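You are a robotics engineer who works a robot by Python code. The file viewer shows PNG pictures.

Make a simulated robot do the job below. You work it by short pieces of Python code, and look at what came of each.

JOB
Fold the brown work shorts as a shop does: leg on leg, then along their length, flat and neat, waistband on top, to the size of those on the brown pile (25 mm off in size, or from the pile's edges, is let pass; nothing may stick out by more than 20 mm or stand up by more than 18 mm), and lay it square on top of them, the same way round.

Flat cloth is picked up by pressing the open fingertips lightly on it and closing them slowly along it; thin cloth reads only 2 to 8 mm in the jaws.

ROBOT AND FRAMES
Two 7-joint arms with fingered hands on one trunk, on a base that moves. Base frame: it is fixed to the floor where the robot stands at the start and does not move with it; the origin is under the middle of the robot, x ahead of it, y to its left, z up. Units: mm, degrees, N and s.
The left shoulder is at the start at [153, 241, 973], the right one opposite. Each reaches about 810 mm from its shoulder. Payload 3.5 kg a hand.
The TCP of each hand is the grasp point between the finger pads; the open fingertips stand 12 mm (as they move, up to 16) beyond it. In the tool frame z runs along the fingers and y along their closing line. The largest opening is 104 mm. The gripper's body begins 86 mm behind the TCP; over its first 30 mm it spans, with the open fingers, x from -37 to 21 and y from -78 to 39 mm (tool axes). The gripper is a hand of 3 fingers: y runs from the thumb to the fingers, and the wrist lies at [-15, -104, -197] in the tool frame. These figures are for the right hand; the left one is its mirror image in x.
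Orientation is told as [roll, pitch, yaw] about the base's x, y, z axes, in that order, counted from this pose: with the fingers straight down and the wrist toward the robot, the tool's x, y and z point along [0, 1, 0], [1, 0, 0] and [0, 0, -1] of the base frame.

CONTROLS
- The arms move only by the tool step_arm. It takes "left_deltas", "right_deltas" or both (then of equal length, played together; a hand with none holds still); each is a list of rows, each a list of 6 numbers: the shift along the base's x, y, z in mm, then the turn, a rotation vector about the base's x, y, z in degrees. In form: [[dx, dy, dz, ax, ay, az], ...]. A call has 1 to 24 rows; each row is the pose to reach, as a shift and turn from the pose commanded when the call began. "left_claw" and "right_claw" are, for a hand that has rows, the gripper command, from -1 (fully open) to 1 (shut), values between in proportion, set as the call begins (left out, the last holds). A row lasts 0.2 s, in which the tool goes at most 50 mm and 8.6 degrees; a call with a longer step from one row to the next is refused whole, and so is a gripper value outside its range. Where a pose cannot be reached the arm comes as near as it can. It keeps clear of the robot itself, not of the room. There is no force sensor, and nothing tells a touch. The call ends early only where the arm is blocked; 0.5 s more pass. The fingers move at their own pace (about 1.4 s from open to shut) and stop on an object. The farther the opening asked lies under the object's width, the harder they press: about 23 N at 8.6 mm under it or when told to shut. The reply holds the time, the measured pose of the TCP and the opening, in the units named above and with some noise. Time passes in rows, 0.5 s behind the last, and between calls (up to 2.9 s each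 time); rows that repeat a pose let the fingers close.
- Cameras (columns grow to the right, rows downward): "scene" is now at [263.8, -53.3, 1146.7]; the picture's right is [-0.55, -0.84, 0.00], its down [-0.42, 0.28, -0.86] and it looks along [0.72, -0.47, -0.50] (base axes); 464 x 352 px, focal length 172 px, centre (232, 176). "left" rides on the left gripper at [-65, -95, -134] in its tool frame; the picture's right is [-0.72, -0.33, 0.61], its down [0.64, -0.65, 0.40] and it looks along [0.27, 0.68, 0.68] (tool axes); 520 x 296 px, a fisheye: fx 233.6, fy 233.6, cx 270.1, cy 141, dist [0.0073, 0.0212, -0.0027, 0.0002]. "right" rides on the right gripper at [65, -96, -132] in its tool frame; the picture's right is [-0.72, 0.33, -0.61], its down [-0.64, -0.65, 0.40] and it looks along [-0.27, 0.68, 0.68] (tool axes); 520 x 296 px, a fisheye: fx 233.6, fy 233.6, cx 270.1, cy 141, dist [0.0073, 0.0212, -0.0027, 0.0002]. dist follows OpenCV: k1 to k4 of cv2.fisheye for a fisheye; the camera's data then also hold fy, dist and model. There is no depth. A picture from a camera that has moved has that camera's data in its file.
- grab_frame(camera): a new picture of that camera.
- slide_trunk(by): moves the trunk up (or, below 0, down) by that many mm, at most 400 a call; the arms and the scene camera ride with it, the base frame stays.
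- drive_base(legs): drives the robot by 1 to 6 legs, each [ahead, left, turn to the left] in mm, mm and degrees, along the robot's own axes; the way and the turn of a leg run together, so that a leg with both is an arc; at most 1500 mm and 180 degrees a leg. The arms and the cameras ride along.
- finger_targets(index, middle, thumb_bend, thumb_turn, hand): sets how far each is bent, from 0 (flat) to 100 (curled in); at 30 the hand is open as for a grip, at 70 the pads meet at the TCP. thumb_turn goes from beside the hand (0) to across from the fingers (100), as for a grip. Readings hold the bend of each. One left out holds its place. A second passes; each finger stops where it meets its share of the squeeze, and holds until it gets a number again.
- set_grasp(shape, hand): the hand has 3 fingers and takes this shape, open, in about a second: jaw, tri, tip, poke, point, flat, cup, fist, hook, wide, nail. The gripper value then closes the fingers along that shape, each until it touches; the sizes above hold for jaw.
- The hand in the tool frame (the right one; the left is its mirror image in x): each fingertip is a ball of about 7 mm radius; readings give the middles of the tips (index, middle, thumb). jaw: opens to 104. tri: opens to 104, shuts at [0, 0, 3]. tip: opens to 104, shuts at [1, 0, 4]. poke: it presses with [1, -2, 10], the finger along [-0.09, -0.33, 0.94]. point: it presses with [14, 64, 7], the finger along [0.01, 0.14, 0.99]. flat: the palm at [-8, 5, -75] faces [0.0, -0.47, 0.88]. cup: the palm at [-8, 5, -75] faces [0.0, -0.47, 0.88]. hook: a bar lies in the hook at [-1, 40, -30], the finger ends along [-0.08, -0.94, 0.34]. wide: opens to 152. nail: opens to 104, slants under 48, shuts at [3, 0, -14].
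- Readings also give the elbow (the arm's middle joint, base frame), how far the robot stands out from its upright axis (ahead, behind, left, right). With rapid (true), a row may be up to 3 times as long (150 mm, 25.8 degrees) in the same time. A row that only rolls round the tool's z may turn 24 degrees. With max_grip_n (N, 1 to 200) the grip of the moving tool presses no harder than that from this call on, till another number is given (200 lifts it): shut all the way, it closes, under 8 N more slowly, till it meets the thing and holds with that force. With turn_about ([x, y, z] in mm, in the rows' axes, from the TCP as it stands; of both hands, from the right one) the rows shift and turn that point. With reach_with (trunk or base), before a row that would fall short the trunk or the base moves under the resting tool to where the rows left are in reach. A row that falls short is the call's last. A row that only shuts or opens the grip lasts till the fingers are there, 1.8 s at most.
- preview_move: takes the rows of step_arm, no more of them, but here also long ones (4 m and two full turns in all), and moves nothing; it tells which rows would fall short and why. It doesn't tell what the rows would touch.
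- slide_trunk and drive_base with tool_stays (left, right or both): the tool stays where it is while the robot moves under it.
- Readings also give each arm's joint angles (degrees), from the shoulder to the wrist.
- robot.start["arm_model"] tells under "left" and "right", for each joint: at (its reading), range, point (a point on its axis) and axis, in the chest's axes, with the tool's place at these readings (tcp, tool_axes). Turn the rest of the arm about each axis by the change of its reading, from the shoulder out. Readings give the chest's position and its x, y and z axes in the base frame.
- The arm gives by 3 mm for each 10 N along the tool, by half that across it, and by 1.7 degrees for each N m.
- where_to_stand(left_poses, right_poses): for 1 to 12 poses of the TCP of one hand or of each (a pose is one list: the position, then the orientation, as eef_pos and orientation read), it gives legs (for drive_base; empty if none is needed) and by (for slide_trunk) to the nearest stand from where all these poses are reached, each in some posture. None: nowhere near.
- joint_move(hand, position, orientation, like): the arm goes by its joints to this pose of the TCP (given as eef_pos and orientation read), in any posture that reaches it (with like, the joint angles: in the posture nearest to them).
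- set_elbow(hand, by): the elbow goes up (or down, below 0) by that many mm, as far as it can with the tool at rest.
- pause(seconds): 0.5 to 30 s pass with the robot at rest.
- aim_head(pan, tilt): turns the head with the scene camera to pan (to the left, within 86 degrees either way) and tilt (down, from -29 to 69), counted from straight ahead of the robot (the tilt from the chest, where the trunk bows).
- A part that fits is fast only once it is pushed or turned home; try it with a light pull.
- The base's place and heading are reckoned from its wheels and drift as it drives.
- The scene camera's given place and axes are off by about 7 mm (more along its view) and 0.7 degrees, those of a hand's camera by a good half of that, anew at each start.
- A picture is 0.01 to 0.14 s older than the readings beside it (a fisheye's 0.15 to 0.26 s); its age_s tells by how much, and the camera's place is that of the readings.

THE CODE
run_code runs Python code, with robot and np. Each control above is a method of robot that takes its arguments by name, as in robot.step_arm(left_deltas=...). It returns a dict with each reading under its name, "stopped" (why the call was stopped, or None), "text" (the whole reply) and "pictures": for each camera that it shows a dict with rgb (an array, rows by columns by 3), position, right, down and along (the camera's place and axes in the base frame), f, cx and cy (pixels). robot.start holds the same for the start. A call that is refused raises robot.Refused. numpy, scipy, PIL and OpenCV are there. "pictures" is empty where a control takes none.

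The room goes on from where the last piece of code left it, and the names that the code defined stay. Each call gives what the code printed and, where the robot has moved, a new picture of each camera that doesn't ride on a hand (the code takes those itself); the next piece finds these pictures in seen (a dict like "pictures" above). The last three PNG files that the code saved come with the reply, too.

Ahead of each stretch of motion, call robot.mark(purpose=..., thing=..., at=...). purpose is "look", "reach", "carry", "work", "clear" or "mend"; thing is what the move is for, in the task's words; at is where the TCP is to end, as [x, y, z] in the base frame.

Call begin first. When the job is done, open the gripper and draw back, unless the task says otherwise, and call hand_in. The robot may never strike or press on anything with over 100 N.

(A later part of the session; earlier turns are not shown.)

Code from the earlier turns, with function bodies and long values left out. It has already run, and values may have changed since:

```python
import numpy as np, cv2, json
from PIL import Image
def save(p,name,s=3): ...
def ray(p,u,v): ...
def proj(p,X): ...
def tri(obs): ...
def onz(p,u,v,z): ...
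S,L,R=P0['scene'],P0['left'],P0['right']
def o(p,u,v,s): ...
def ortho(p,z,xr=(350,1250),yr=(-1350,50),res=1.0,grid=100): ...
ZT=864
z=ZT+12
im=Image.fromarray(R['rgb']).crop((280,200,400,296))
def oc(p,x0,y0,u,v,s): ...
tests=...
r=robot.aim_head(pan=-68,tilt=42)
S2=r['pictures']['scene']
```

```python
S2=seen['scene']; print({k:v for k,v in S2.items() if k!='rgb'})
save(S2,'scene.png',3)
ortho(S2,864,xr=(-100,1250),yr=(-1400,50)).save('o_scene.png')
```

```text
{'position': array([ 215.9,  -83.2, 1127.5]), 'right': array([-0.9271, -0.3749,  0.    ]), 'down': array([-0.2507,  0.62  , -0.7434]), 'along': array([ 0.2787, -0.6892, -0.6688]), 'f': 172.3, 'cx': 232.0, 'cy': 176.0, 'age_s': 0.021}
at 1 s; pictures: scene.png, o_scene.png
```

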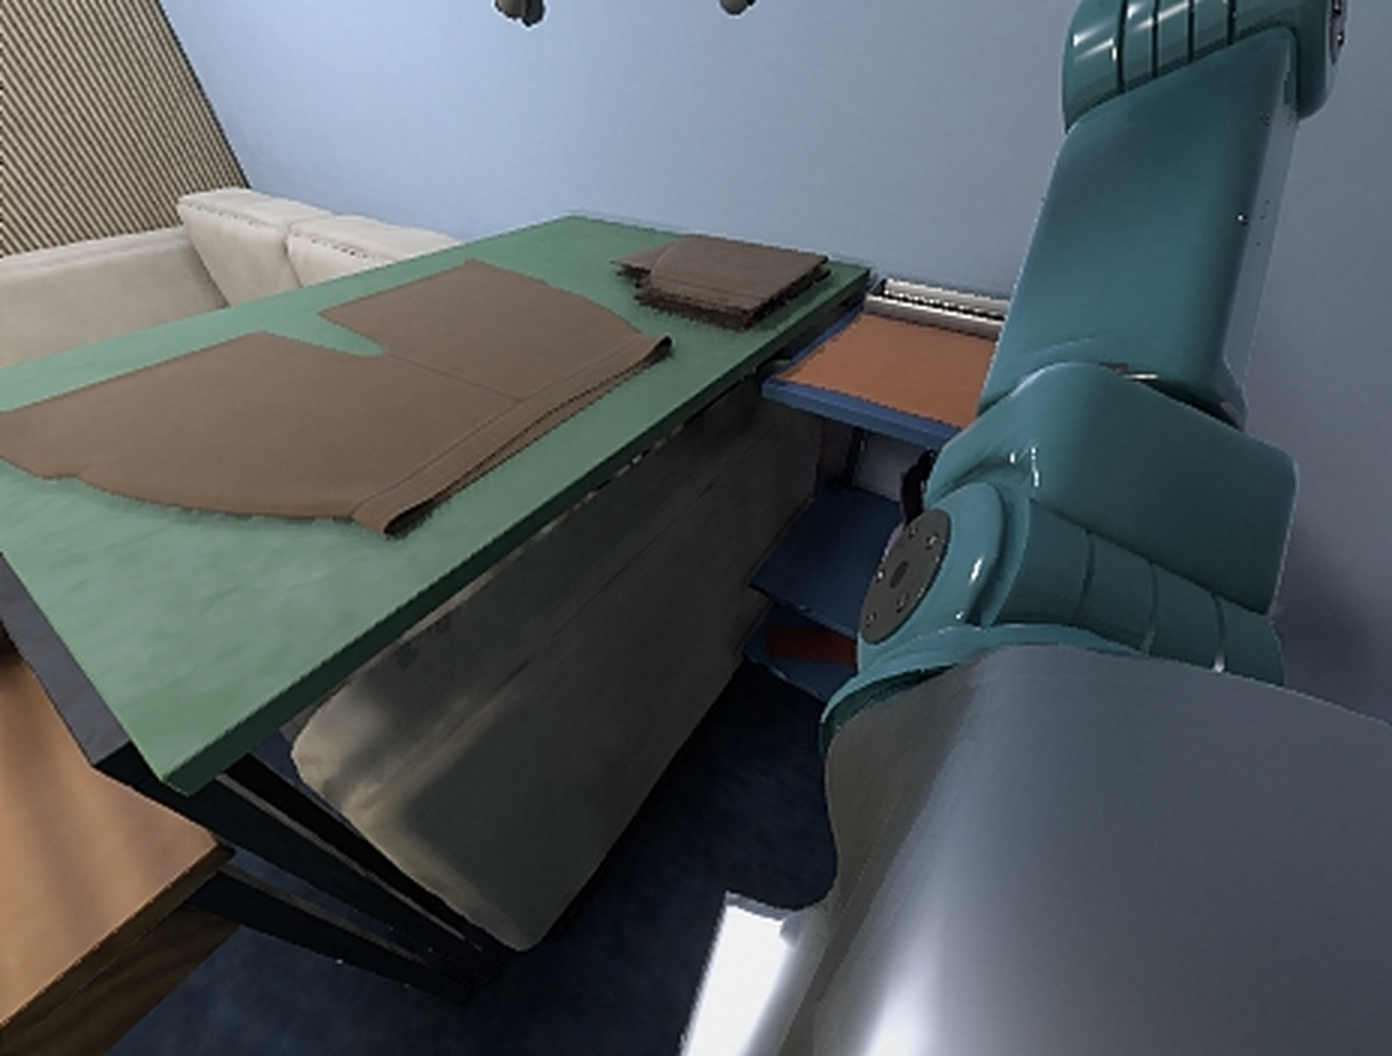

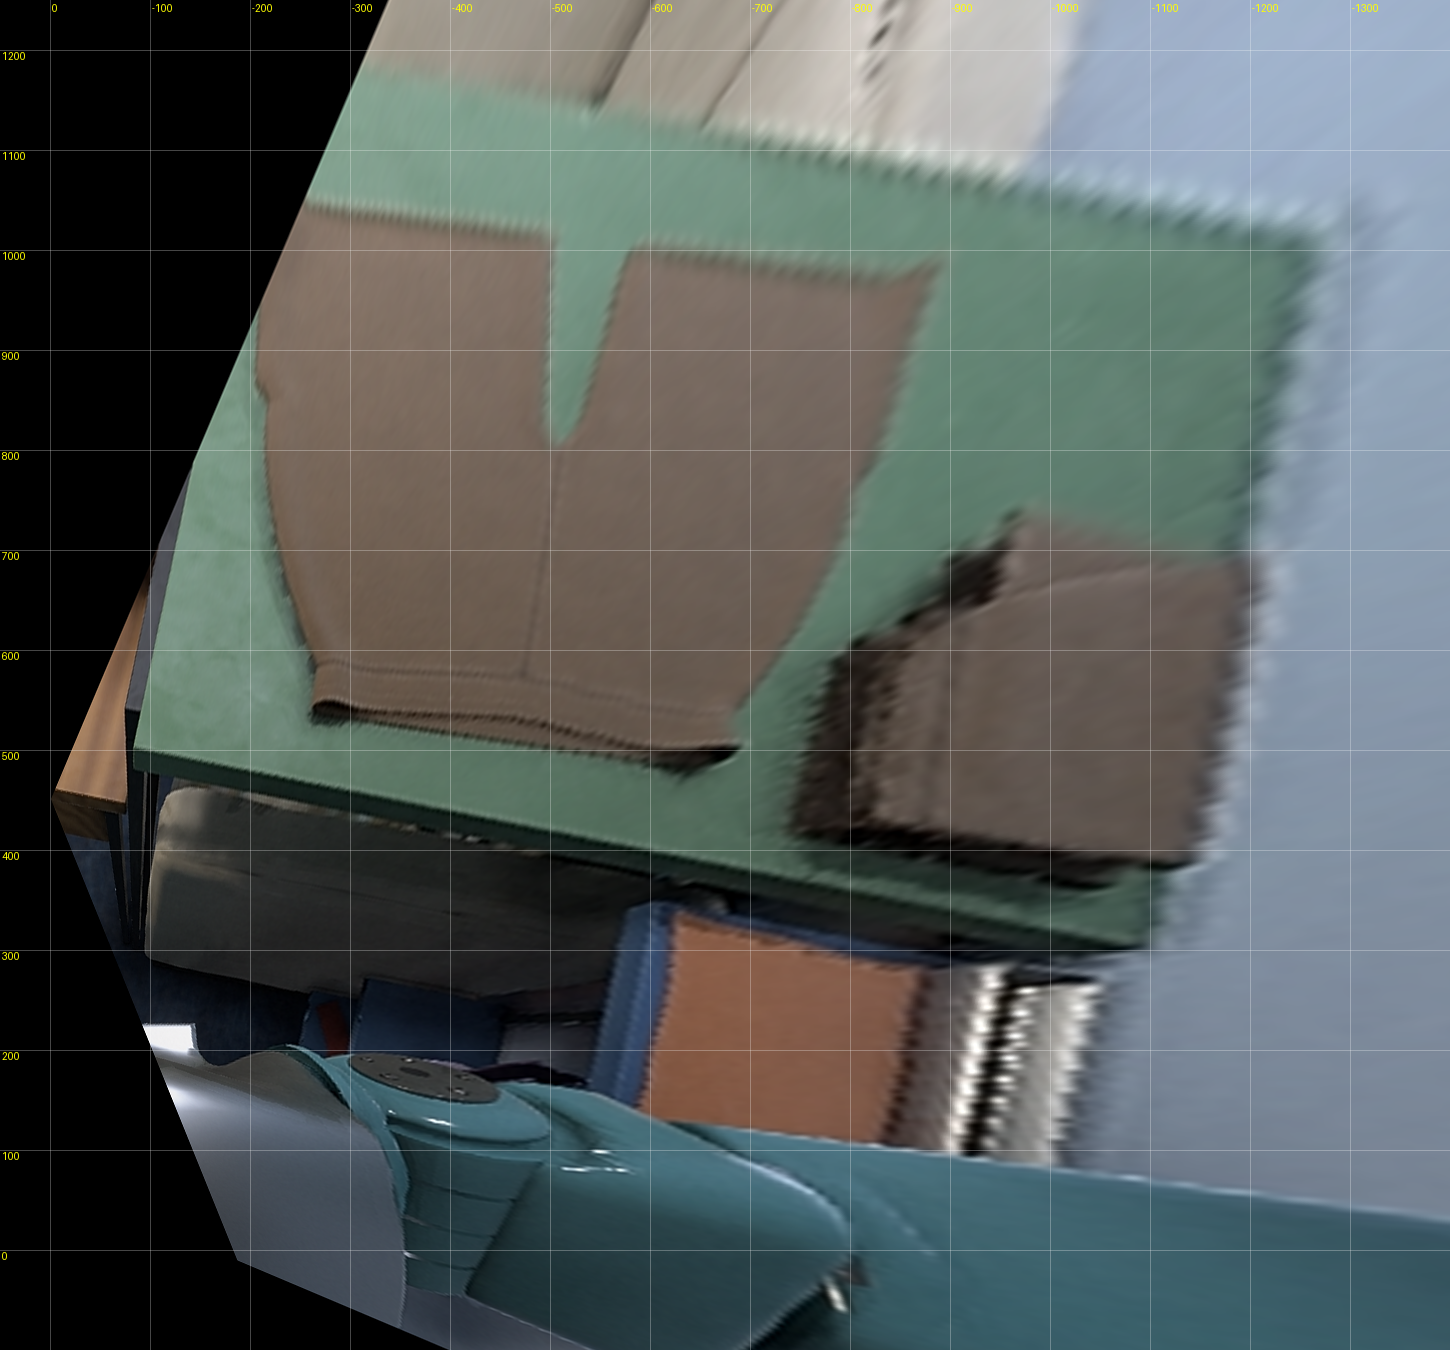

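```python
print('cart top corner',tri([o(S,1152,600,3),o(S2,764,380,3)]))
print('cart mid corner',tri([o(S,1040,812,3),o(S2,750,585,3)]))
print('cart low corner',tri([o(S,995,888,3),o(S2,745,652,3)]))
print('under-table on floor',onz(*o(S2,527,950,3),0),onz(*o(S2,742,665,3),0),onz(*o(S,680,1054,3),0),onz(*o(S,990,900,3),0))
from scipy.spatial.transform import Rotation as Rot
from scipy.optimize import least_squares
AM=robot.start['arm_model']
R0=np.array([[0,1,0],[1,0,0],[0,0,-1]],float).T
def Rof(rpy): return Rot.from_euler('xyz',rpy,degrees=True).as_matrix()@R0
def rpyof(Rm): return Rot.from_matrix(Rm@R0.T).as_euler('xyz',degrees=True)
def rod(a,t):
    K=np.array([[0,-a[2],a[1]],[a[2],0,-a[0]],[-a[1],a[0],0]]); return np.eye(3)+np.sin(t)*K+(1-np.cos(t))*K@K
MD={h:dict(at=np.array(m['at']),rng=np.array(m['range']),pt=np.array(m['point']),ax=np.array([np.array(a)/np.linalg.norm(a) for a in m['axis']]),tcp=np.array(m['tcp']),Rt=np.array(m['tool_axes']).T) for h,m in AM.items()}
def fk(h,q):
    m=MD[h];Rm=np.eye(3);t=np.zeros(3);pts=[];axs=[]
    for i in range(7):
        pts.append(Rm@m['pt'][i]+t);axs.append(Rm@m['ax'][i])
        Ri=rod(m['ax'][i],np.radians(q[i]-m['at'][i])); ti=m['pt'][i]-Ri@m['pt'][i]
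        t=Rm@ti+t;Rm=Rm@Ri
    return Rm@m['tcp']+t,Rm@m['Rt'],np.array(pts),np.array(axs)
def chest(bx,by,hd,cx=134,cz=980.8,bow=21.85):
    Rz=rod([0,0,1],np.radians(hd)); return np.array([bx,by,0])+Rz@np.array([cx,0,cz]),Rz@rod([0,1,0],np.radians(bow))
def ik(h,C,pos,Rm,q0,it=60,marg=3):
    cp,cR=C; p=cR.T@(np.array(pos,float)-cp); Rg=cR.T@Rm
    q=np.array(q0,float); lo=MD[h]['rng'][:,0]+marg; hi=MD[h]['rng'][:,1]-marg
    q=np.clip(q,lo,hi)
    for i in range(it):
        t,Rt,pts,axs=fk(h,q)
        e=np.r_[p-t,200*Rot.from_matrix(Rg@Rt.T).as_rotvec()]
        if np.linalg.norm(e)<0.5:break
        J=np.vstack([np.cross(axs,t-pts).T,200*axs.T])
        for k in range(3):
            dq=J.T@np.linalg.solve(J@J.T+400*np.eye(6),e)
            bad=((q>=hi-1e-6)&(dq>0))|((q<=lo+1e-6)&(dq<0))
            if not bad.any():break
            J=J.copy();J[:,bad]=0
        dq=np.degrees(dq); dq*=min(1,20/max(abs(dq).max(),1e-9))
        q=np.clip(q+dq,lo,hi)
    t,Rt,pts,axs=fk(h,q)
    return q,np.linalg.norm(e),cp+cR@pts[3]
for b,hd in [((160,-370),-60),((175,-300),-50),((190,-250),-45),((175,-330),-70),((175,-330),-80)]:
    C=chest(*b,hd)
    out=[]
    for h,pos,rpy in [('left',[1015,-240,z],[0,0,-8]),('left',[1015,-240,z],[0,0,-50]),('left',[1015,-240,z],[0,0,-98]),('left',[985,-540,z+250],[0,0,-30]),('left',[935,-850,z+10],[0,0,-50]),('left',[935,-850,z+10],[0,-30,-50]),('right',[560,-285,z],[0,0,-8]),('right',[560,-285,z],[0,0,-98]),('right',[505,-650,z],[0,0,-8]),('right',[505,-650,z],[0,0,-98])]:
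        best=min((ik(h,C,pos,Rof(rpy),q0) for q0 in [MD[h]['at'],[90,40,0,60,0,-60,0],[60,80,40,80,100,-60,0],[60,80,-40,80,-100,60,0]]),key=lambda a:a[1])
        out.append(round(best[1]))
    print(b,hd,out)
```

```text
cart top corner (array([ 343.2, -577.2,  875.3]), [[2.4, -1.7], [-1.1, 2.0]])
cart mid corner (array([ 353.6, -664.1,  467.1]), [[0.1, -0.2], [-0.0, 0.2]])
cart low corner (array([ 365.3, -730.3,  172.7]), [[0.3, -0.6], [-0.1, 0.5]])
under-table on floor [ 551.61673816 -137.11137305    0.        ] [ 388.11514734 -811.97348059    0.        ] [ 522.84665342 -189.88626633    0.        ] [ 375.80893815 -817.08525037    0.        ]
(160, -370) -60 [0, 0, 50, 0, 3, 0, 165, 242, 0, 35]
(175, -300) -50 [0, 0, 18, 15, 61, 0, 78, 200, 0, 0]
(190, -250) -45 [0, 0, 3, 32, 99, 38, 26, 133, 0, 0]
(175, -330) -70 [0, 0, 47, 0, 0, 0, 164, 239, 0, 57]
(175, -330) -80 [0, 14, 71, 0, 0, 0, 195, 171, 0, 109]
at 1 s; pictures: none, as the robot has not moved
```

```python
# room corner (vertical line): bearings
def bearing(p,u,v): d=ray(p,u,v); return p['position'][:2],d[:2]/np.linalg.norm(d[:2])
B=[bearing(*o(S,696,150,3)),bearing(*o(S2,200,92,3)),bearing(*o(R,900,113,2))]
A=np.zeros((2,2));b=np.zeros(2)
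for c,d in B: M=np.eye(2)-np.outer(d,d);A+=M;b+=M@c
cn=np.linalg.solve(A,b); eu=np.array([0.98,-0.199]);ev=np.array([0.199,0.98]);T0=np.array([505,-90])
print('room corner',cn,(cn-T0)@eu,(cn-T0)@ev,[np.degrees(np.arctan2(d[1],d[0])) for c,d in B])
X,_=tri([o(S,655,314,3),o(R,658,45,2),o(S2,180,200,3)]);print('sofa',X,_,(X[:2]-T0)@ev)
rng=np.random.default_rng(0)
def iks(h,C,pos,Rm,n=14,marg=4):
    sols=[];best=1e9
    lo=MD[h]['rng'][:,0];hi=MD[h]['rng'][:,1]
    for i in range(n):
        q0=MD[h]['at'] if i==0 else lo+(hi-lo)*(0.15+0.7*rng.random(7))
        q,e,el=ik(h,C,pos,Rm,q0,marg=marg); best=min(best,e)
        if e<1: sols.append((q,el))
    return best,sols
for b,hd in [((165,-375),-55),((165,-375),-65),((165,-375),-75)]:
    C=chest(*b,hd); print(b,hd)
    for h,pos,rpy in [('left',[930,-845,z],[0,0,-60]),('left',[930,-845,z],[0,0,-80]),('left',[930,-845,z],[0,10,-80]),('left',[930,-845,z],[-10,0,-80]),('left',[930,-845,z],[-15,0,-98]),('right',[510,-650,z],[0,0,82]),('right',[510,-650,z],[0,0,60]),('right',[510,-650,z],[0,0,-98]),('right',[510,-650,z],[0,0,-70])]:
        e,s=iks(h,C,pos,Rof(rpy))
        print('  ',h,rpy,round(e),[(q.round(0).tolist(),el.round(0).tolist()) for q,el in sorted(s,key=lambda a:-a[1][2])[:1]])
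```

```text
room corner [ 2416.79623547 -1449.24789925] 2144.0506427111436 -951.6154904092089 [np.float64(-33.07004504856807), np.float64(-31.67963134751787), np.float64(-27.498130011843262)]
sofa [ 920.4 -420.7 1067.4] [[1.1, -6.0], [-13.1, 18.7], [-21.1, -15.7]] -241.42139999999998
(165, -375) -55
   left [0, 0, -60] 8 []
   left [0, 0, -80] 25 []
   left [0, 10, -80] 44 []
   left [-10, 0, -80] 41 []
   left [-15, 0, -98] 75 []
   right [0, 0, 82] 0 [([164.0, -17.0, -137.0, 80.0, -155.0, -65.0, -105.0], [253.0, -733.0, 1182.0])]
   right [0, 0, 60] 0 [([166.0, -9.0, -132.0, 93.0, -160.0, -45.0, -85.0], [221.0, -754.0, 1199.0])]
   right [0, 0, -98] 19 []
   right [0, 0, -70] 0 [([156.0, -17.0, -98.0, 98.0, -80.0, 87.0, -54.0], [268.0, -738.0, 1165.0])]
(165, -375) -65
   left [0, 0, -60] 0 [([-41.0, 138.0, 44.0, 40.0, 127.0, -52.0, -7.0], [710.0, -533.0, 1062.0])]
   left [0, 0, -80] 4 []
   left [0, 10, -80] 24 []
   left [-10, 0, -80] 20 []
   left [-15, 0, -98] 56 []
   right [0, 0, 82] 0 [([135.0, -19.0, -100.0, 62.0, -27.0, 74.0, 105.0], [233.0, -793.0, 1079.0])]
   right [0, 0, 60] 0 [([157.0, -18.0, -121.0, 78.0, 8.0, 51.0, 103.0], [205.0, -753.0, 1161.0])]
   right [0, 0, -98] 65 []
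   right [0, 0, -70] 40 []
(165, -375) -75
   left [0, 0, -60] 0 [([-22.0, 143.0, -21.0, 52.0, 12.0, 41.0, 145.0], [667.0, -586.0, 1125.0])]
   left [0, 0, -80] 0 [([-33.0, 140.0, -21.0, 33.0, 29.0, 61.0, 120.0], [685.0, -598.0, 1079.0])]
   left [0, 10, -80] 11 []
   left [-10, 0, -80] 10 []
   left [-15, 0, -98] 47 []
   right [0, 0, 82] 55 []
   right [0, 0, 60] 24 []
   right [0, 0, -98] 115 []
   right [0, 0, -70] 70 []
at 1 s; pictures: none, as the robot has not moved
```

```python
def Rz(a): return rod([0,0,1],np.radians(a))
ST={'r':robot.start}
def cur(h): r=ST['r']; return np.array(r[h+'_eef_pos'],float),Rof(r[h+'_orientation'])
def row(p0,Rs,p,Rm): return [float(x) for x in np.r_[np.array(p)-p0,np.degrees(Rot.from_matrix(Rm@Rs.T).as_rotvec())]]
def rel(stand,pos,rpy):
    bx,by,hd=stand; p=Rz(-hd)@(np.array(pos,float)-[bx,by,0]); return p,Rz(-hd)@Rof(rpy)
ax0=np.array([802.,-500]); aang=-8.0
def sh(al,lat,zz): 
    a=np.radians(aang); return np.r_[ax0+al*np.array([np.cos(a),np.sin(a)])+lat*np.array([-np.sin(a),np.cos(a)]),zz]
for hd in (-55,-60):
    Bs=(168,-378,hd); As=(168+0.139*310,-378+0.99*310,hd)
    print('heading',hd)
    for st,h,pos,rpy in [(Bs,'left',sh(164,-290,z),[0,0,-98]),(Bs,'left',sh(164,-290,z),[0,0,-85]),(Bs,'left',sh(164,-290,z),[8,0,-90]),(Bs,'left',sh(164,-170,z+200),[8,0,-90]),(Bs,'left',sh(164,-170,z+200),[20,-15,-90]),(As,'left',sh(164,290,z),[0,-30,-98]),
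        (Bs,'right',sh(-267,-178,z),[0,0,82]),(Bs,'right',sh(-267,-150,z+80),[0,0,82]),(As,'right',sh(-267,178,z),[0,0,82]),(As,'right',sh(-267,178,z),[0,20,82])]:
        e,s=iks(h,chest(*st),pos,Rof(rpy),n=20)
        print('  ',h,pos.round(0),rpy,round(e),[(q.round(0).astype(int).tolist(),el.round(0).astype(int).tolist()) for q,el in sorted(s,key=lambda a:-a[1][2])[:2]])
Bs=(168,-378,-58)
pl,Rl=cur('left');pr,Rr=cur('right')
Lw=[(np.array([560,130,1170.]),Rof([0,0,-10])),rel(Bs,sh(164,-290,z+100),[8,0,-90]),rel(Bs,sh(164,-290,z),[8,0,-90]),rel(Bs,sh(164,-170,z+200),[20,-15,-90])]
Rw=[(np.array([420,-200,1120.]),Rof([0,0,70])),rel(Bs,sh(-267,-178,z+100),[0,0,82]),rel(Bs,sh(-267,-178,z),[0,0,82]),rel(Bs,sh(-267,-150,z+80),[0,0,82])]
r=robot.preview_move(left_deltas=[row(pl,Rl,*w) for w in Lw],right_deltas=[row(pr,Rr,*w) for w in Rw])
print(r['text'])
```

```text
heading -55
   left [ 924. -810.  876.] [0, 0, -98] 24 []
   left [ 924. -810.  876.] [0, 0, -85] 8 []
   left [ 924. -810.  876.] [8, 0, -90] 0 [([131, 25, -141, 23, 158, -61, -53], [701, -522, 1046]), ([128, 28, -117, 23, 135, -63, -49], [706, -518, 1036])]
   left [ 941. -691. 1076.] [8, 0, -90] 15 []
   left [ 941. -691. 1076.] [20, -15, -90] 0 [([-3, 143, 9, 58, -6, 48, 117], [672, -369, 1182]), ([-3, 143, 9, 58, -6, 49, 117], [673, -369, 1182])]
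   left [1005. -236.  876.] [0, -30, -98] 0 [([151, 46, 143, 50, 71, 91, 64], [779, -65, 1079]), ([-22, 125, -19, 50, 47, 81, 70], [779, -22, 1074])]
   right [ 513. -639.  876.] [0, 0, 82] 0 [([162, -16, -132, 82, -160, -62, -100], [254, -744, 1180]), ([162, -16, -132, 82, -160, -62, -100], [255, -744, 1180])]
   right [ 517. -611.  956.] [0, 0, 82] 0 [([147, -7, -98, 74, 160, -71, -65], [251, -805, 1140]), ([122, -10, -66, 74, -58, 88, 136], [287, -828, 1038])]
   right [ 562. -287.  876.] [0, 0, 82] 0 [([164, -19, -128, 82, -159, -58, -96], [306, -417, 1181]), ([163, -19, -127, 82, -160, -58, -96], [306, -419, 1181])]
   right [ 562. -287.  876.] [0, 20, 82] 0 [([154, -19, -106, 78, -27, 64, 121], [324, -435, 1153]), ([148, -18, -100, 78, 142, -68, -52], [330, -453, 1132])]
heading -60
   left [ 924. -810.  876.] [0, 0, -98] 13 []
   left [ 924. -810.  876.] [0, 0, -85] 0 [([133, 20, 143, 23, 60, 70, 117], [689, -562, 1051]), ([132, 34, -137, 23, -25, 66, 133], [711, -532, 1043])]
   left [ 924. -810.  876.] [8, 0, -90] 0 [([-40, 143, 34, 40, -25, 54, 129], [714, -506, 1072]), ([-40, 143, 34, 39, -25, 54, 129], [714, -506, 1072])]
   left [ 941. -691. 1076.] [8, 0, -90] 9 []
   left [ 941. -691. 1076.] [20, -15, -90] 0 [([5, 143, -7, 61, 3, 48, 111], [660, -381, 1194]), ([5, 143, -7, 61, 3, 48, 111], [660, -382, 1194])]
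   left [1005. -236.  876.] [0, -30, -98] 0 [([-22, 127, -42, 49, 66, 92, 64], [780, -69, 1078]), ([-14, 121, -32, 49, 50, 85, 68], [778, -41, 1075])]
   right [ 513. -639.  876.] [0, 0, 82] 0 [([104, -17, -60, 73, 103, -95, -49], [272, -819, 951]), ([101, -19, -55, 73, 97, -100, -49], [278, -809, 935])]
   right [ 517. -611.  956.] [0, 0, 82] 0 [([153, -16, -105, 65, -8, 74, 105], [241, -764, 1152]), ([153, -16, -105, 65, -8, 74, 105], [241, -764, 1151])]
   right [ 562. -287.  876.] [0, 0, 82] 0 [([127, -15, -87, 74, -45, 71, 124], [308, -507, 1050]), ([110, -19, -68, 74, 110, -87, -47], [324, -501, 975])]
   right [ 562. -287.  876.] [0, 20, 82] 17 []
left hand would fall short: row 2 (row 2: the arm is stretched; short by 23.0 mm and 1.0 degrees; another posture of the arm reaches the last pose; with reach_with the robot looks for a place from which the rows are in reach)
right hand would fall short: row 2, 3, 4 (row 2: joint 2 at its end (1 is at the shoulder); short by 209.0 mm and 38.0 degrees; another posture of the arm reaches the last pose; with reach_with the robot looks for a place from which the rows are in reach)
left fingertips at the last pose, as now bent (base frame): [[721.0, 455.0, 1086.0], [730.0, 469.0, 1091.0], [628.0, 520.0, 1059.0]]
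right fingertips at the last pose, as now bent (base frame): [[334.0, 205.0, 953.0], [345.0, 218.0, 952.0], [428.0, 134.0, 954.0]]
at 1 s; pictures: scene
```

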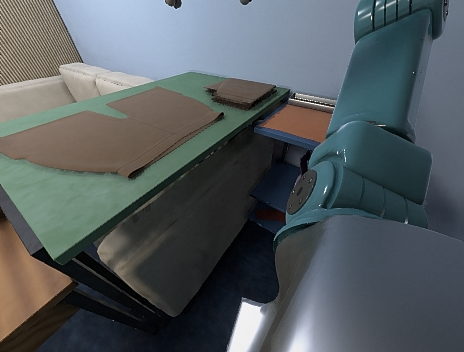

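```python
Bs=(168,-378,-55); C0=chest(0,0,0)
def margin(h,q): return np.minimum(q-MD[h]['rng'][:,0],MD[h]['rng'][:,1]-q).min()
def track(h,q,poses,n=8):
    out=[]; p0,Rm0=None,None
    t,Rt,_,_=fk(h,q); p0=C0[0]+C0[1]@t; Rm0=C0[1]@Rt
    for p,Rm in poses:
        rv=Rot.from_matrix(Rm@Rm0.T).as_rotvec(); em=0
        for s in np.linspace(0,1,n+1)[1:]:
            q,e,el=ik(h,C0,p0+(p-p0)*s,Rot.from_rotvec(rv*s).as_matrix()@Rm0,q); em=max(em,e)
        out.append((round(em),q.round(0).astype(int).tolist(),el.round(0).astype(int).tolist())); p0,Rm0=p,Rm
    return out
tuck=(np.array([400,-220,1090.]),Rof([0,0,70]))
e,s=iks('right',C0,*tuck,n=80)
As=(168+0.139*320,-378+0.99*320,-55)
path=[rel(Bs,sh(-267,-178,z+80),[0,0,70]),rel(Bs,sh(-267,-178,z),[0,0,70]),rel(Bs,sh(-267,-150,z+80),[0,0,80]),rel(As,sh(-267,178,z),[0,0,85])]
for q,el in sorted(s,key=lambda a:a[0][0]):
    if q[1]>80: continue
    t=track('right',q,path)
    print(q.round(0).astype(int).tolist(),el.round(0).astype(int).tolist(),[a[0] for a in t],t[1][1:],t[3][1:])
```

```text
[124, 49, -32, 106, 124, -111, 10] [353, -457, 1042] [0, 0, 0, 0] ([104, -5, -62, 89, 101, -87, -31], [450, -191, 945]) ([105, -13, -62, 80, 105, -92, -44], [440, -148, 951])
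[124, 49, -32, 106, 124, -111, 10] [353, -457, 1042] [0, 0, 0, 0] ([104, -5, -62, 89, 101, -87, -31], [450, -191, 946]) ([105, -13, -62, 80, 105, -92, -44], [440, -148, 951])
[124, 49, -32, 106, 124, -111, 10] [353, -457, 1042] [0, 0, 0, 0] ([104, -5, -62, 89, 101, -87, -31], [450, -191, 946]) ([105, -13, -62, 80, 105, -92, -44], [440, -148, 951])
[124, 49, -32, 106, 124, -111, 10] [353, -457, 1042] [0, 0, 0, 0] ([104, -5, -62, 89, 101, -87, -31], [450, -191, 946]) ([105, -13, -62, 80, 105, -92, -44], [440, -148, 951])
[124, 49, -32, 106, 124, -111, 10] [353, -457, 1042] [0, 0, 0, 0] ([104, -5, -62, 89, 101, -87, -31], [450, -191, 946]) ([105, -13, -62, 80, 105, -92, -44], [440, -148, 951])
[124, 49, -32, 106, 124, -111, 10] [353, -457, 1042] [0, 0, 0, 0] ([104, -5, -62, 89, 101, -87, -31], [450, -191, 946]) ([105, -13, -62, 80, 105, -92, -44], [440, -148, 951])
[124, 49, -32, 106, 124, -111, 10] [353, -457, 1043] [0, 0, 0, 0] ([104, -5, -62, 89, 101, -87, -31], [450, -191, 946]) ([105, -13, -62, 80, 105, -92, -44], [440, -148, 952])
[124, 49, -32, 106, 124, -111, 10] [353, -457, 1043] [0, 0, 0, 0] ([104, -5, -62, 89, 101, -87, -31], [450, -191, 946]) ([105, -13, -62, 80, 105, -92, -44], [440, -148, 952])
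[125, 50, -34, 106, 125, -110, 9] [349, -460, 1045] [0, 0, 0, 0] ([105, -4, -63, 89, 102, -86, -32], [451, -193, 950]) ([106, -13, -63, 80, 106, -91, -44], [441, -149, 955])
[126, 50, -34, 106, 125, -110, 9] [347, -461, 1046] [0, 0, 0, 0] ([105, -4, -63, 89, 103, -86, -32], [451, -194, 951]) ([106, -13, -64, 80, 107, -91, -44], [441, -150, 956])
[126, 50, -35, 106, 125, -109, 9] [345, -462, 1047] [0, 0, 0, 0] ([106, -4, -64, 89, 103, -85, -32], [451, -195, 953]) ([106, -12, -64, 80, 107, -90, -45], [442, -151, 958])
[148, 60, -66, 106, 134, -96, -2] [285, -490, 1083] [0, 0, 0, 0] ([121, 1, -81, 89, 121, -69, -38], [450, -218, 1024]) ([119, -8, -79, 80, 124, -77, -51], [444, -171, 1017])
[165, 62, -89, 106, 140, -90, -9] [251, -494, 1106] [0, 0, 0, 0] ([131, 2, -93, 89, 135, -60, -46], [438, -220, 1072]) ([129, -7, -90, 80, 137, -69, -58], [436, -175, 1059])
[166, 62, -90, 106, 141, -90, -9] [250, -494, 1107] [0, 0, 0, 0] ([132, 2, -93, 89, 136, -60, -46], [438, -220, 1074]) ([129, -7, -90, 80, 138, -69, -58], [435, -175, 1060])
at 1 s; pictures: none, as the robot has not moved
```

```python
def brief(r):
    ST['r']=r
    for k in ['stopped','clock','left_eef_pos','left_orientation','left_opening','left_joint angles','left_elbow','right_eef_pos','right_orientation','right_opening','right_joint angles','right_elbow','robot x, y, heading','chest position']:
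        print(k,r.get(k),end=' | ')
    print()
    t=r['text'].split('\n'); ex=[l for l in t if not any(l.startswith(s) for s in ('clock','left_','right_','trunk travel','robot x','stands out','chest','head pan'))]
    if ex: print('  >>',ex)
robot.mark(purpose="reach",thing="the brown work shorts' right side",at=[400,-220,1090])
r=robot.joint_move(hand='right',position=[400,-220,1090],orientation=[0,0,70],like=[155,60,-75,106,136,-93,-5])
brief(r); print(r['stands out'])
```

```text
Traceback (most recent call last):
  File "code12", line 10, in <module>
    r=robot.joint_move(hand='right',position=[400,-220,1090],orientation=[0,0,70],like=[155,60,-75,106,136,-93,-5])
Refused: it found no way there; nothing moved
at 1 s; pictures: scene
```

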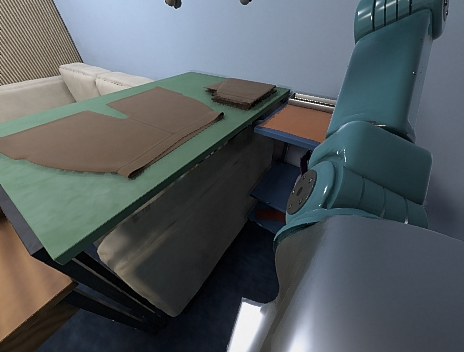

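```python
def wfk(h,q,C=C0):
    t,Rt,pts,_=fk(h,q); return C[0]+C[1]@t,C[1]@Rt,C[0]+pts@C[1].T
qa=np.array(robot.start['right_joint angles'])
for qb in ([155,60,-75,106,136,-93,-5],[124,49,-32,106,124,-111,10]):
    print([wfk('right',qa+(np.array(qb)-qa)*s)[0].round(0).tolist() for s in np.linspace(0,1,7)])
pl,Rl=cur('left');pr,Rr=cur('right')
for ws in ([(np.array([400,-220,1090.]),Rof([0,0,70]))],[(np.array([450,-300,1100.]),Rof([0,0,30]))],[(np.array([480,-300,1050.]),Rof([0,0,45])),(np.array([450,-150,1000.]),Rof([0,0,80])),rel(Bs,sh(-267,-178,z+60),[0,0,70])],
   [(np.array([450,-400,1000.]),Rof([0,0,45])),(np.array([450,-150,980.]),Rof([0,0,80])),rel(Bs,sh(-267,-178,z+60),[0,0,70])]):
    print(robot.preview_move(right_deltas=[row(pr,Rr,*w) for w in ws])['text'])
```

```text
[[391.0, -411.0, 1150.0], [378.0, -438.0, 1115.0], [388.0, -428.0, 1084.0], [408.0, -387.0, 1072.0], [420.0, -327.0, 1076.0], [417.0, -263.0, 1087.0], [402.0, -212.0, 1093.0]]
[[391.0, -411.0, 1150.0], [378.0, -436.0, 1115.0], [384.0, -431.0, 1082.0], [400.0, -398.0, 1064.0], [414.0, -346.0, 1064.0], [415.0, -284.0, 1075.0], [401.0, -222.0, 1089.0]]
every row is in reach
right fingertips at the last pose, as now bent (base frame): [[414.0, -163.0, 1087.0], [430.0, -168.0, 1086.0], [380.0, -275.0, 1088.0]]
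every row is in reach
right fingertips at the last pose, as now bent (base frame): [[497.0, -266.0, 1097.0], [507.0, -280.0, 1096.0], [399.0, -329.0, 1098.0]]
right hand would fall short: row 3 (row 3: joint 2 at its end (1 is at the shoulder); short by 159.0 mm and 24.0 degrees; another posture of the arm reaches the last pose; with reach_with the robot looks for a place from which the rows are in reach)
right fingertips at the last pose, as now bent (base frame): [[374.0, 177.0, 933.0], [387.0, 187.0, 932.0], [446.0, 84.0, 934.0]]
right hand would fall short: row 3 (row 3: joint 2 at its end (1 is at the shoulder); short by 155.0 mm and 24.0 degrees; another posture of the arm reaches the last pose; with reach_with the robot looks for a place from which the rows are in reach)
right fingertips at the last pose, as now bent (base frame): [[374.0, 177.0, 933.0], [387.0, 187.0, 932.0], [446.0, 84.0, 934.0]]
at 1 s; pictures: scene
```

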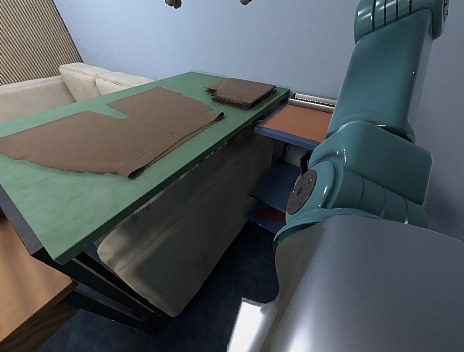

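```python
for pos,rpy in [([440,-290,1070],[0,0,55]),([450,-330,1050],[0,0,55])]:
    q,e,el=ik('right',C0,pos,Rof(rpy),[140,60,-55,100,130,-100,0]); print(q.round(0),e,el.round(0))
    try:
        r=robot.joint_move(hand='right',position=pos,orientation=rpy,like=[float(x) for x in q]); brief(r); print(r['stands out']); break
    except robot.Refused as ex: print(ex)
```

```text
[ 137.   67.  -58.  103.  123. -102.   -1.] 0.04909859935087782 [ 273. -509. 1047.]
it found no way there; nothing moved
[ 133.   72.  -58.  101.  121. -103.   -9.] 0.43617257624355465 [ 255. -520. 1030.]
stopped None | clock 5.1 | left_eef_pos [468.9, -59.8, 1183.7] | left_orientation [0.0, 0.0, 0.0] | left_opening 103.7 | left_joint angles [162.8, -7.6, -67.6, 55.3, 90.2, -114.6, 65.6] | left_elbow [330.0, 174.0, 1210.0] | right_eef_pos [450.6, -329.9, 1050.2] | right_orientation [0.2, -0.1, 54.9] | right_opening 103.6 | right_joint angles [130.0, 71.4, -53.7, 100.8, 120.8, -103.6, -8.2] | right_elbow [259.0, -519.0, 1026.0] | robot x, y, heading [-1.3, -5.3, 0.2] | chest position [134.0, -0.1, 980.9] | 
[540.0, 240.0, 300.0, 590.0]
at 5 s; pictures: scene
```

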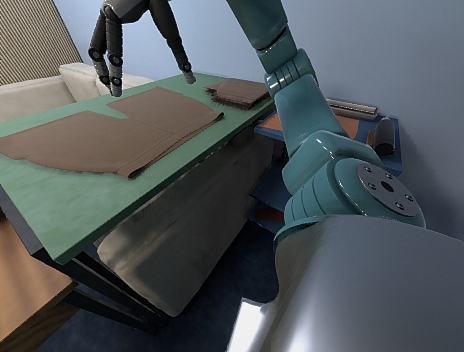

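```python
S3=seen['scene']; save(S3,'scene.png',3)
pl,Rl=cur('left');pr,Rr=cur('right')
for hd in (-55,-58):
  Bs=(168,-378,hd)
  Lw=[(np.array([520,60,1170.]),Rof([0,0,-5])),rel(Bs,sh(164,-290,z+70),[12,-5,-80]),rel(Bs,sh(164,-290,z),[8,0,-80]),rel(Bs,sh(164,-200,z+150),[20,-15,-90])]
  Rw=[(np.array([420,-190,1040.]),Rof([0,0,80])),rel(Bs,sh(-267,-178,z+70),[0,0,70]),rel(Bs,sh(-267,-178,z),[0,0,70]),rel(Bs,sh(-267,-150,z+80),[0,0,80])]
  r=robot.preview_move(left_deltas=[row(pl,Rl,*w) for w in Lw],right_deltas=[row(pr,Rr,*w) for w in Rw])
  print(r['text'])
r=robot.grab_frame(camera='right'); R2=r['pictures']['right']; save(R2,'right.png',2)
```

```text
every row is in reach
left fingertips at the last pose, as now bent (base frame): [[766.0, 396.0, 1036.0], [775.0, 410.0, 1041.0], [676.0, 466.0, 1009.0]]
right fingertips at the last pose, as now bent (base frame): [[345.0, 188.0, 953.0], [357.0, 201.0, 952.0], [432.0, 110.0, 954.0]]
every row is in reach
left fingertips at the last pose, as now bent (base frame): [[744.0, 436.0, 1036.0], [753.0, 450.0, 1041.0], [651.0, 501.0, 1009.0]]
right fingertips at the last pose, as now bent (base frame): [[335.0, 206.0, 953.0], [346.0, 220.0, 952.0], [426.0, 133.0, 954.0]]
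at 5 s; pictures: scene, scene.png, right.png
```

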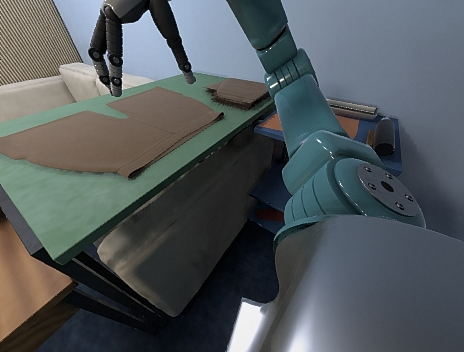

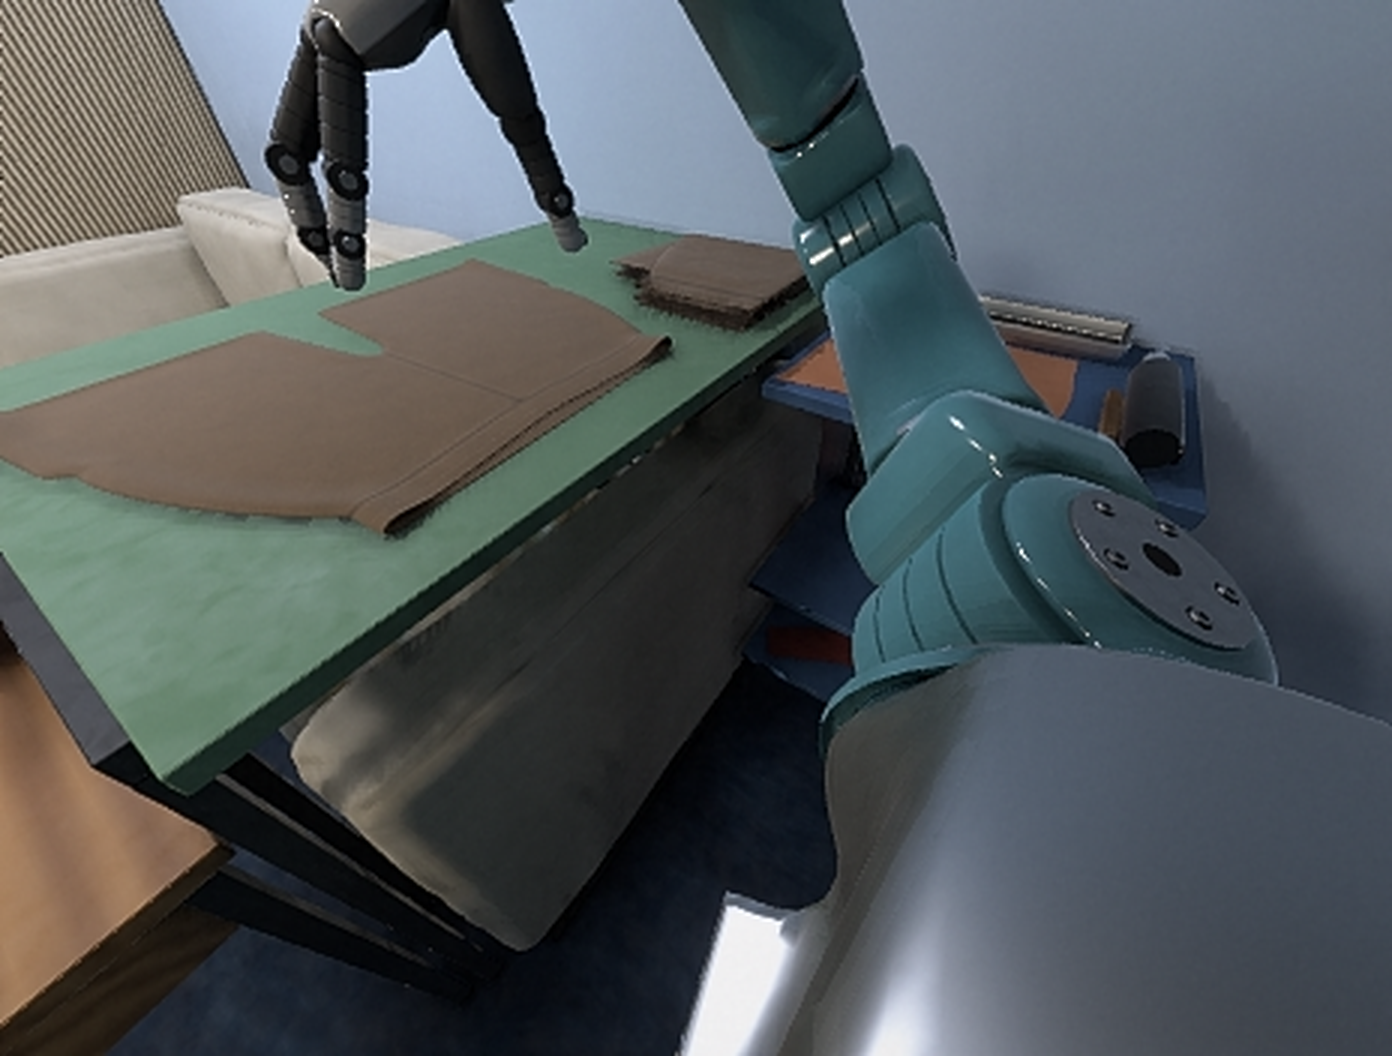

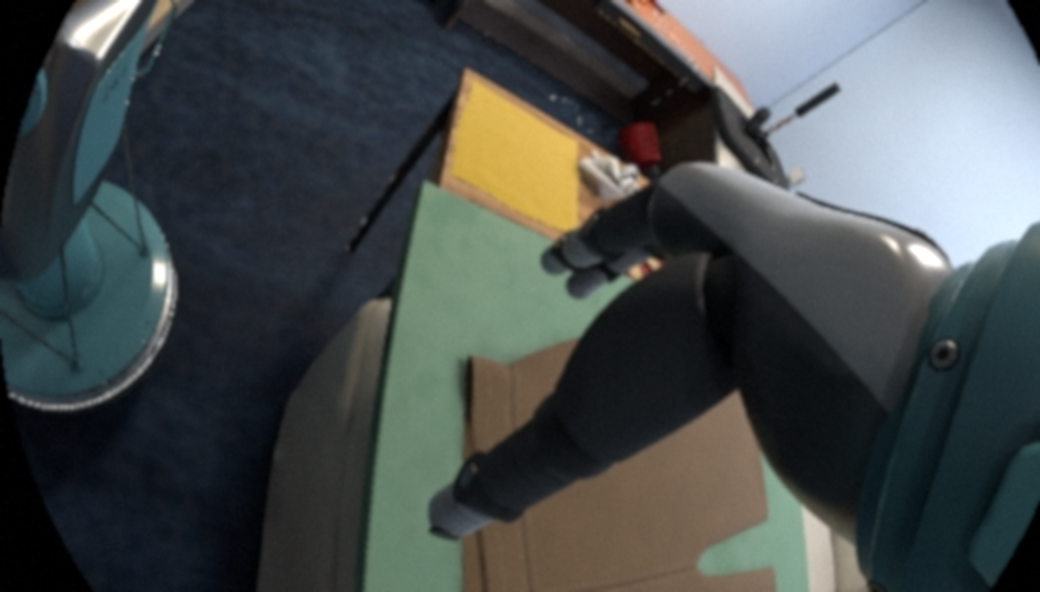

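```python
CMD={}
def sync():
    for h in ('left','right'): CMD[h]=cur(h)
def interp(a,b,s):
    rv=Rot.from_matrix(b[1]@a[1].T).as_rotvec()
    return a[0]+(b[0]-a[0])*s,Rot.from_rotvec(rv*s).as_matrix()@a[1]
def P(pos,rpy): return (np.array(pos,float),Rof(rpy))
def dist(a,b): return np.linalg.norm(b[0]-a[0]),np.degrees(Rot.from_matrix(b[1]@a[1].T).magnitude())
def plan(ways,v=40,w=7,nmin=2):
    # ways: {hand:[pose,...]} of equal length; smooth start and stop
    hs=list(ways); K=len(ways[hs[0]]); seq={h:[CMD[h]]+list(ways[h]) for h in hs}
    T=[max(max(dist(seq[h][k],seq[h][k+1])[0]/v,dist(seq[h][k],seq[h][k+1])[1]/w) for h in hs)+1e-6 for k in range(K)]
    cT=np.r_[0,np.cumsum(T)]; n=max(nmin,int(np.ceil(cT[-1]+1.0)))
    wt=np.ones(n); 
    if n>2: wt[0]=wt[-1]=0.5
    ts=np.cumsum(wt)/wt.sum()*cT[-1]
    out={h:[] for h in hs}
    for t in ts:
        k=min(np.searchsorted(cT,t-1e-9)-1,K-1); k=max(k,0); s=(t-cT[k])/T[k]
        for h in hs: out[h].append(interp(seq[h][k],seq[h][k+1],min(s,1)))
    return out
def claw(op): return float(np.clip(1-op/52.0,-1,1))
def play(pl,op=None,show=True,**kw):
    hs=list(pl); n=len(pl[hs[0]]); r=None
    for i in range(0,n,24):
        a={h+'_deltas':[row(*CMD[h],*p) for p in pl[h][i:i+24]] for h in hs}
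        if op: a.update({h+'_claw':claw(x) for h,x in op.items()})
        r=robot.step_arm(**a,**kw); ST['r']=r
        for h in hs: CMD[h]=pl[h][min(i+23,n-1)]
        if r['stopped']: print('STOPPED',r['stopped']); sync(); break
    if show: brief(r)
    return r
def go(left=None,right=None,v=40,w=7,op=None,show=True,nmin=2,**kw):
    ways={h:(x if isinstance(x,list) else [x]) for h,x in (('left',left),('right',right)) if x is not None}
    return play(plan(ways,v,w,nmin),op,show,**kw)
def prev(left=None,right=None):
    a={h+'_deltas':[row(*CMD[h],*p) for p in (x if isinstance(x,list) else [x])] for h,x in (('left',left),('right',right)) if x is not None}
    print(robot.preview_move(**a)['text'])
PICS=[]
def snap(*cams):
    out=[]
    for c in cams:
        r=robot.grab_frame(camera=c); p=r['pictures'][c]; p['cam']=c; p['base']=ST['r']['robot x, y, heading']; PICS.append(p); out.append(p)
    return out
def arc_to(x,y,hd):
    bx,by,bh=ST['r']['robot x, y, heading']; th=np.radians(hd-bh)
    d=Rz(-bh)@np.array([x-bx,y-by,0]); k=1 if abs(th)<1e-6 else 2*np.sin(th/2)/th
    vv=Rz(-(hd-bh)/2)@d/k; return [float(vv[0]),float(vv[1]),float(hd-bh)]
sync()
r=go(P([530,80,1170],[0,0,-5]),P([420,-190,1040],[0,0,80]),op={'left':40,'right':40})
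print(r['left_fingertips'],r['right_fingertips'])
robot.mark(purpose="reach",thing="the brown work shorts' right side",at=[513,-639,950])
r=robot.drive_base(legs=[[171,-131,-28.5]]); brief(r); sync()
a,b,c=snap('scene','left','right'); save(b,'left.png',2); save(c,'right.png',2)
```

```text
stopped None | clock 6.5 | left_eef_pos [529.9, 79.9, 1169.5] | left_orientation [-0.1, -0.2, -5.2] | left_opening 41.6 | left_joint angles [156.5, 18.1, -72.4, 74.1, 93.4, -108.4, 53.9] | left_elbow [357.0, 308.0, 1187.0] | right_eef_pos [418.7, -190.3, 1039.8] | right_orientation [-0.3, 0.3, 80.1] | right_opening 41.7 | right_joint angles [127.7, 55.4, -52.2, 111.0, 128.5, -94.8, -6.3] | right_elbow [331.0, -476.0, 1042.0] | robot x, y, heading [-1.3, -5.3, 0.2] | chest position [134.0, -0.3, 980.6] | 
  >> ["left joints allow a turn about the tool's z of: [90.0, -40.0]", "right joints allow a turn about the tool's z of: [120.0, -80.0]"]
[[-6.0, 26.1, 3.2], [10.9, 28.5, 3.2], [-1.0, -25.9, 3.1]] [[5.8, 26.7, 3.8], [-10.9, 28.9, 3.0], [-0.1, -25.8, 3.3]]
stopped None | clock 8.6 | left_eef_pos [638.0, -353.7, 1169.8] | left_orientation [0.1, -0.1, -33.8] | left_opening 37.8 | left_joint angles [156.6, 17.8, -72.5, 73.6, 93.5, -108.6, 53.7] | left_elbow [595.0, -71.1, 1187.0] | right_eef_pos [411.3, -537.9, 1039.6] | right_orientation [-0.3, 0.2, 51.3] | right_opening 39.3 | right_joint angles [127.6, 55.4, -52.2, 111.0, 128.5, -94.8, -6.3] | right_elbow [196.0, -746.0, 1042.0] | robot x, y, heading [135.8, -172.8, -28.6] | chest position [252.4, -234.0, 980.5] |
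at 9 s; pictures: scene, left.png, right.png
```

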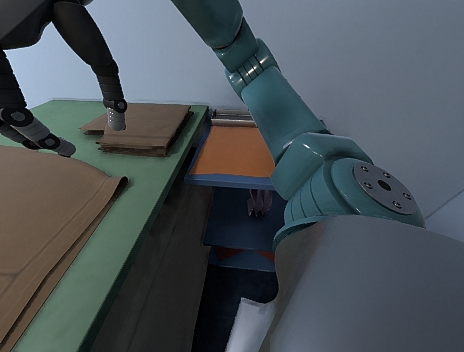

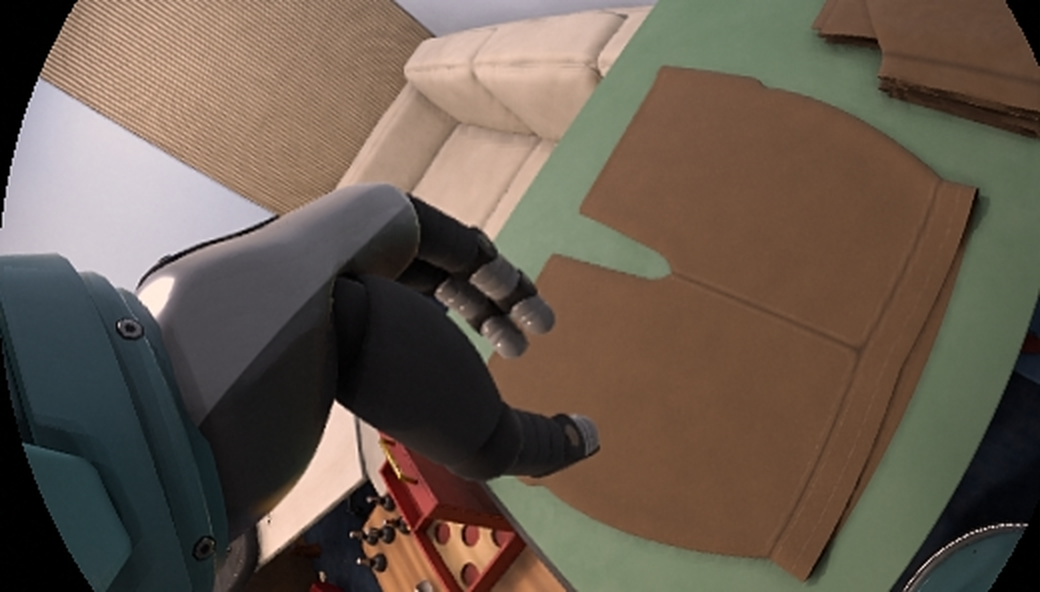

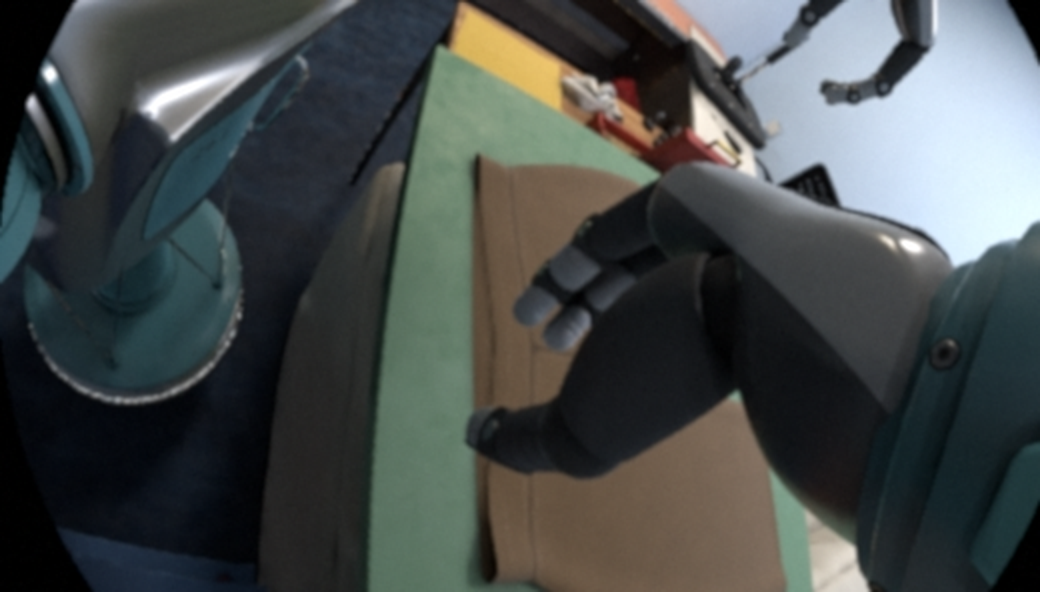

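```python
S4,L4,R4=a,b,c
save(S4,'scene.png',3)
ortho(L4,864,xr=(300,1150),yr=(-1150,-100)).save('o_left.png')
print('cart top corner',tri([o(S,1152,600,3),o(S2,764,380,3),(S4,185.5,176)]))
print('cart mid corner',tri([o(S,1040,812,3),o(S2,750,585,3),(S4,202,243)]))
print('cart low corner',tri([o(S,995,888,3),o(S2,745,652,3),(S4,209,263)]))
for u,v in [(428,217),(462,190)]:
    X=onz(S4,u,v,0); print('floor line',X,(X[:2]-T0)@ev)
pts2={'waistL':[o(L,869,265,2),o(L4,807,580,2)],'seam':[o(L,965,127,2),o(L4,861,349,2)],'crotch':[o(L,838,38,2),o(L4,671,273,2)],'hemLin':[o(L,748,6,2),o(L4,553,254,2)]}
for k,v in pts2.items(): print(k,tri(v))
```

```text
cart top corner (array([ 369.9, -708.1,  809.4]), [[0.2, -3.3], [0.6, 2.1], [0.2, 0.9]])
cart mid corner (array([ 368.3, -728.1,  395.5]), [[-1.2, -1.1], [0.1, 0.1], [1.2, -0.1]])
cart low corner (array([ 363.5, -725.5,  179.9]), [[0.5, -0.4], [0.0, 0.5], [-0.3, 0.1]])
floor line [-1312.02228234  -943.18657543     0.        ] -1197.7102781022259
floor line [-1888.79931875 -1163.99885996     0.        ] -1528.884947194113
waistL (array([ 544.4, -268.8,  855.7]), [[1.2, 0.3], [-1.5, 0.3]])
seam (array([ 575.7, -476.9,  856. ]), [[1.3, 0.1], [-1.5, 0.6]])
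crotch (array([ 811.4, -512.6,  848.5]), [[1.1, 0.3], [-1.4, 0.3]])
hemLin (array([1014.6, -508.2,  843.5]), [[0.6, 0.2], [-0.7, 0.0]])
at 9 s; pictures: scene.png, o_left.png
```

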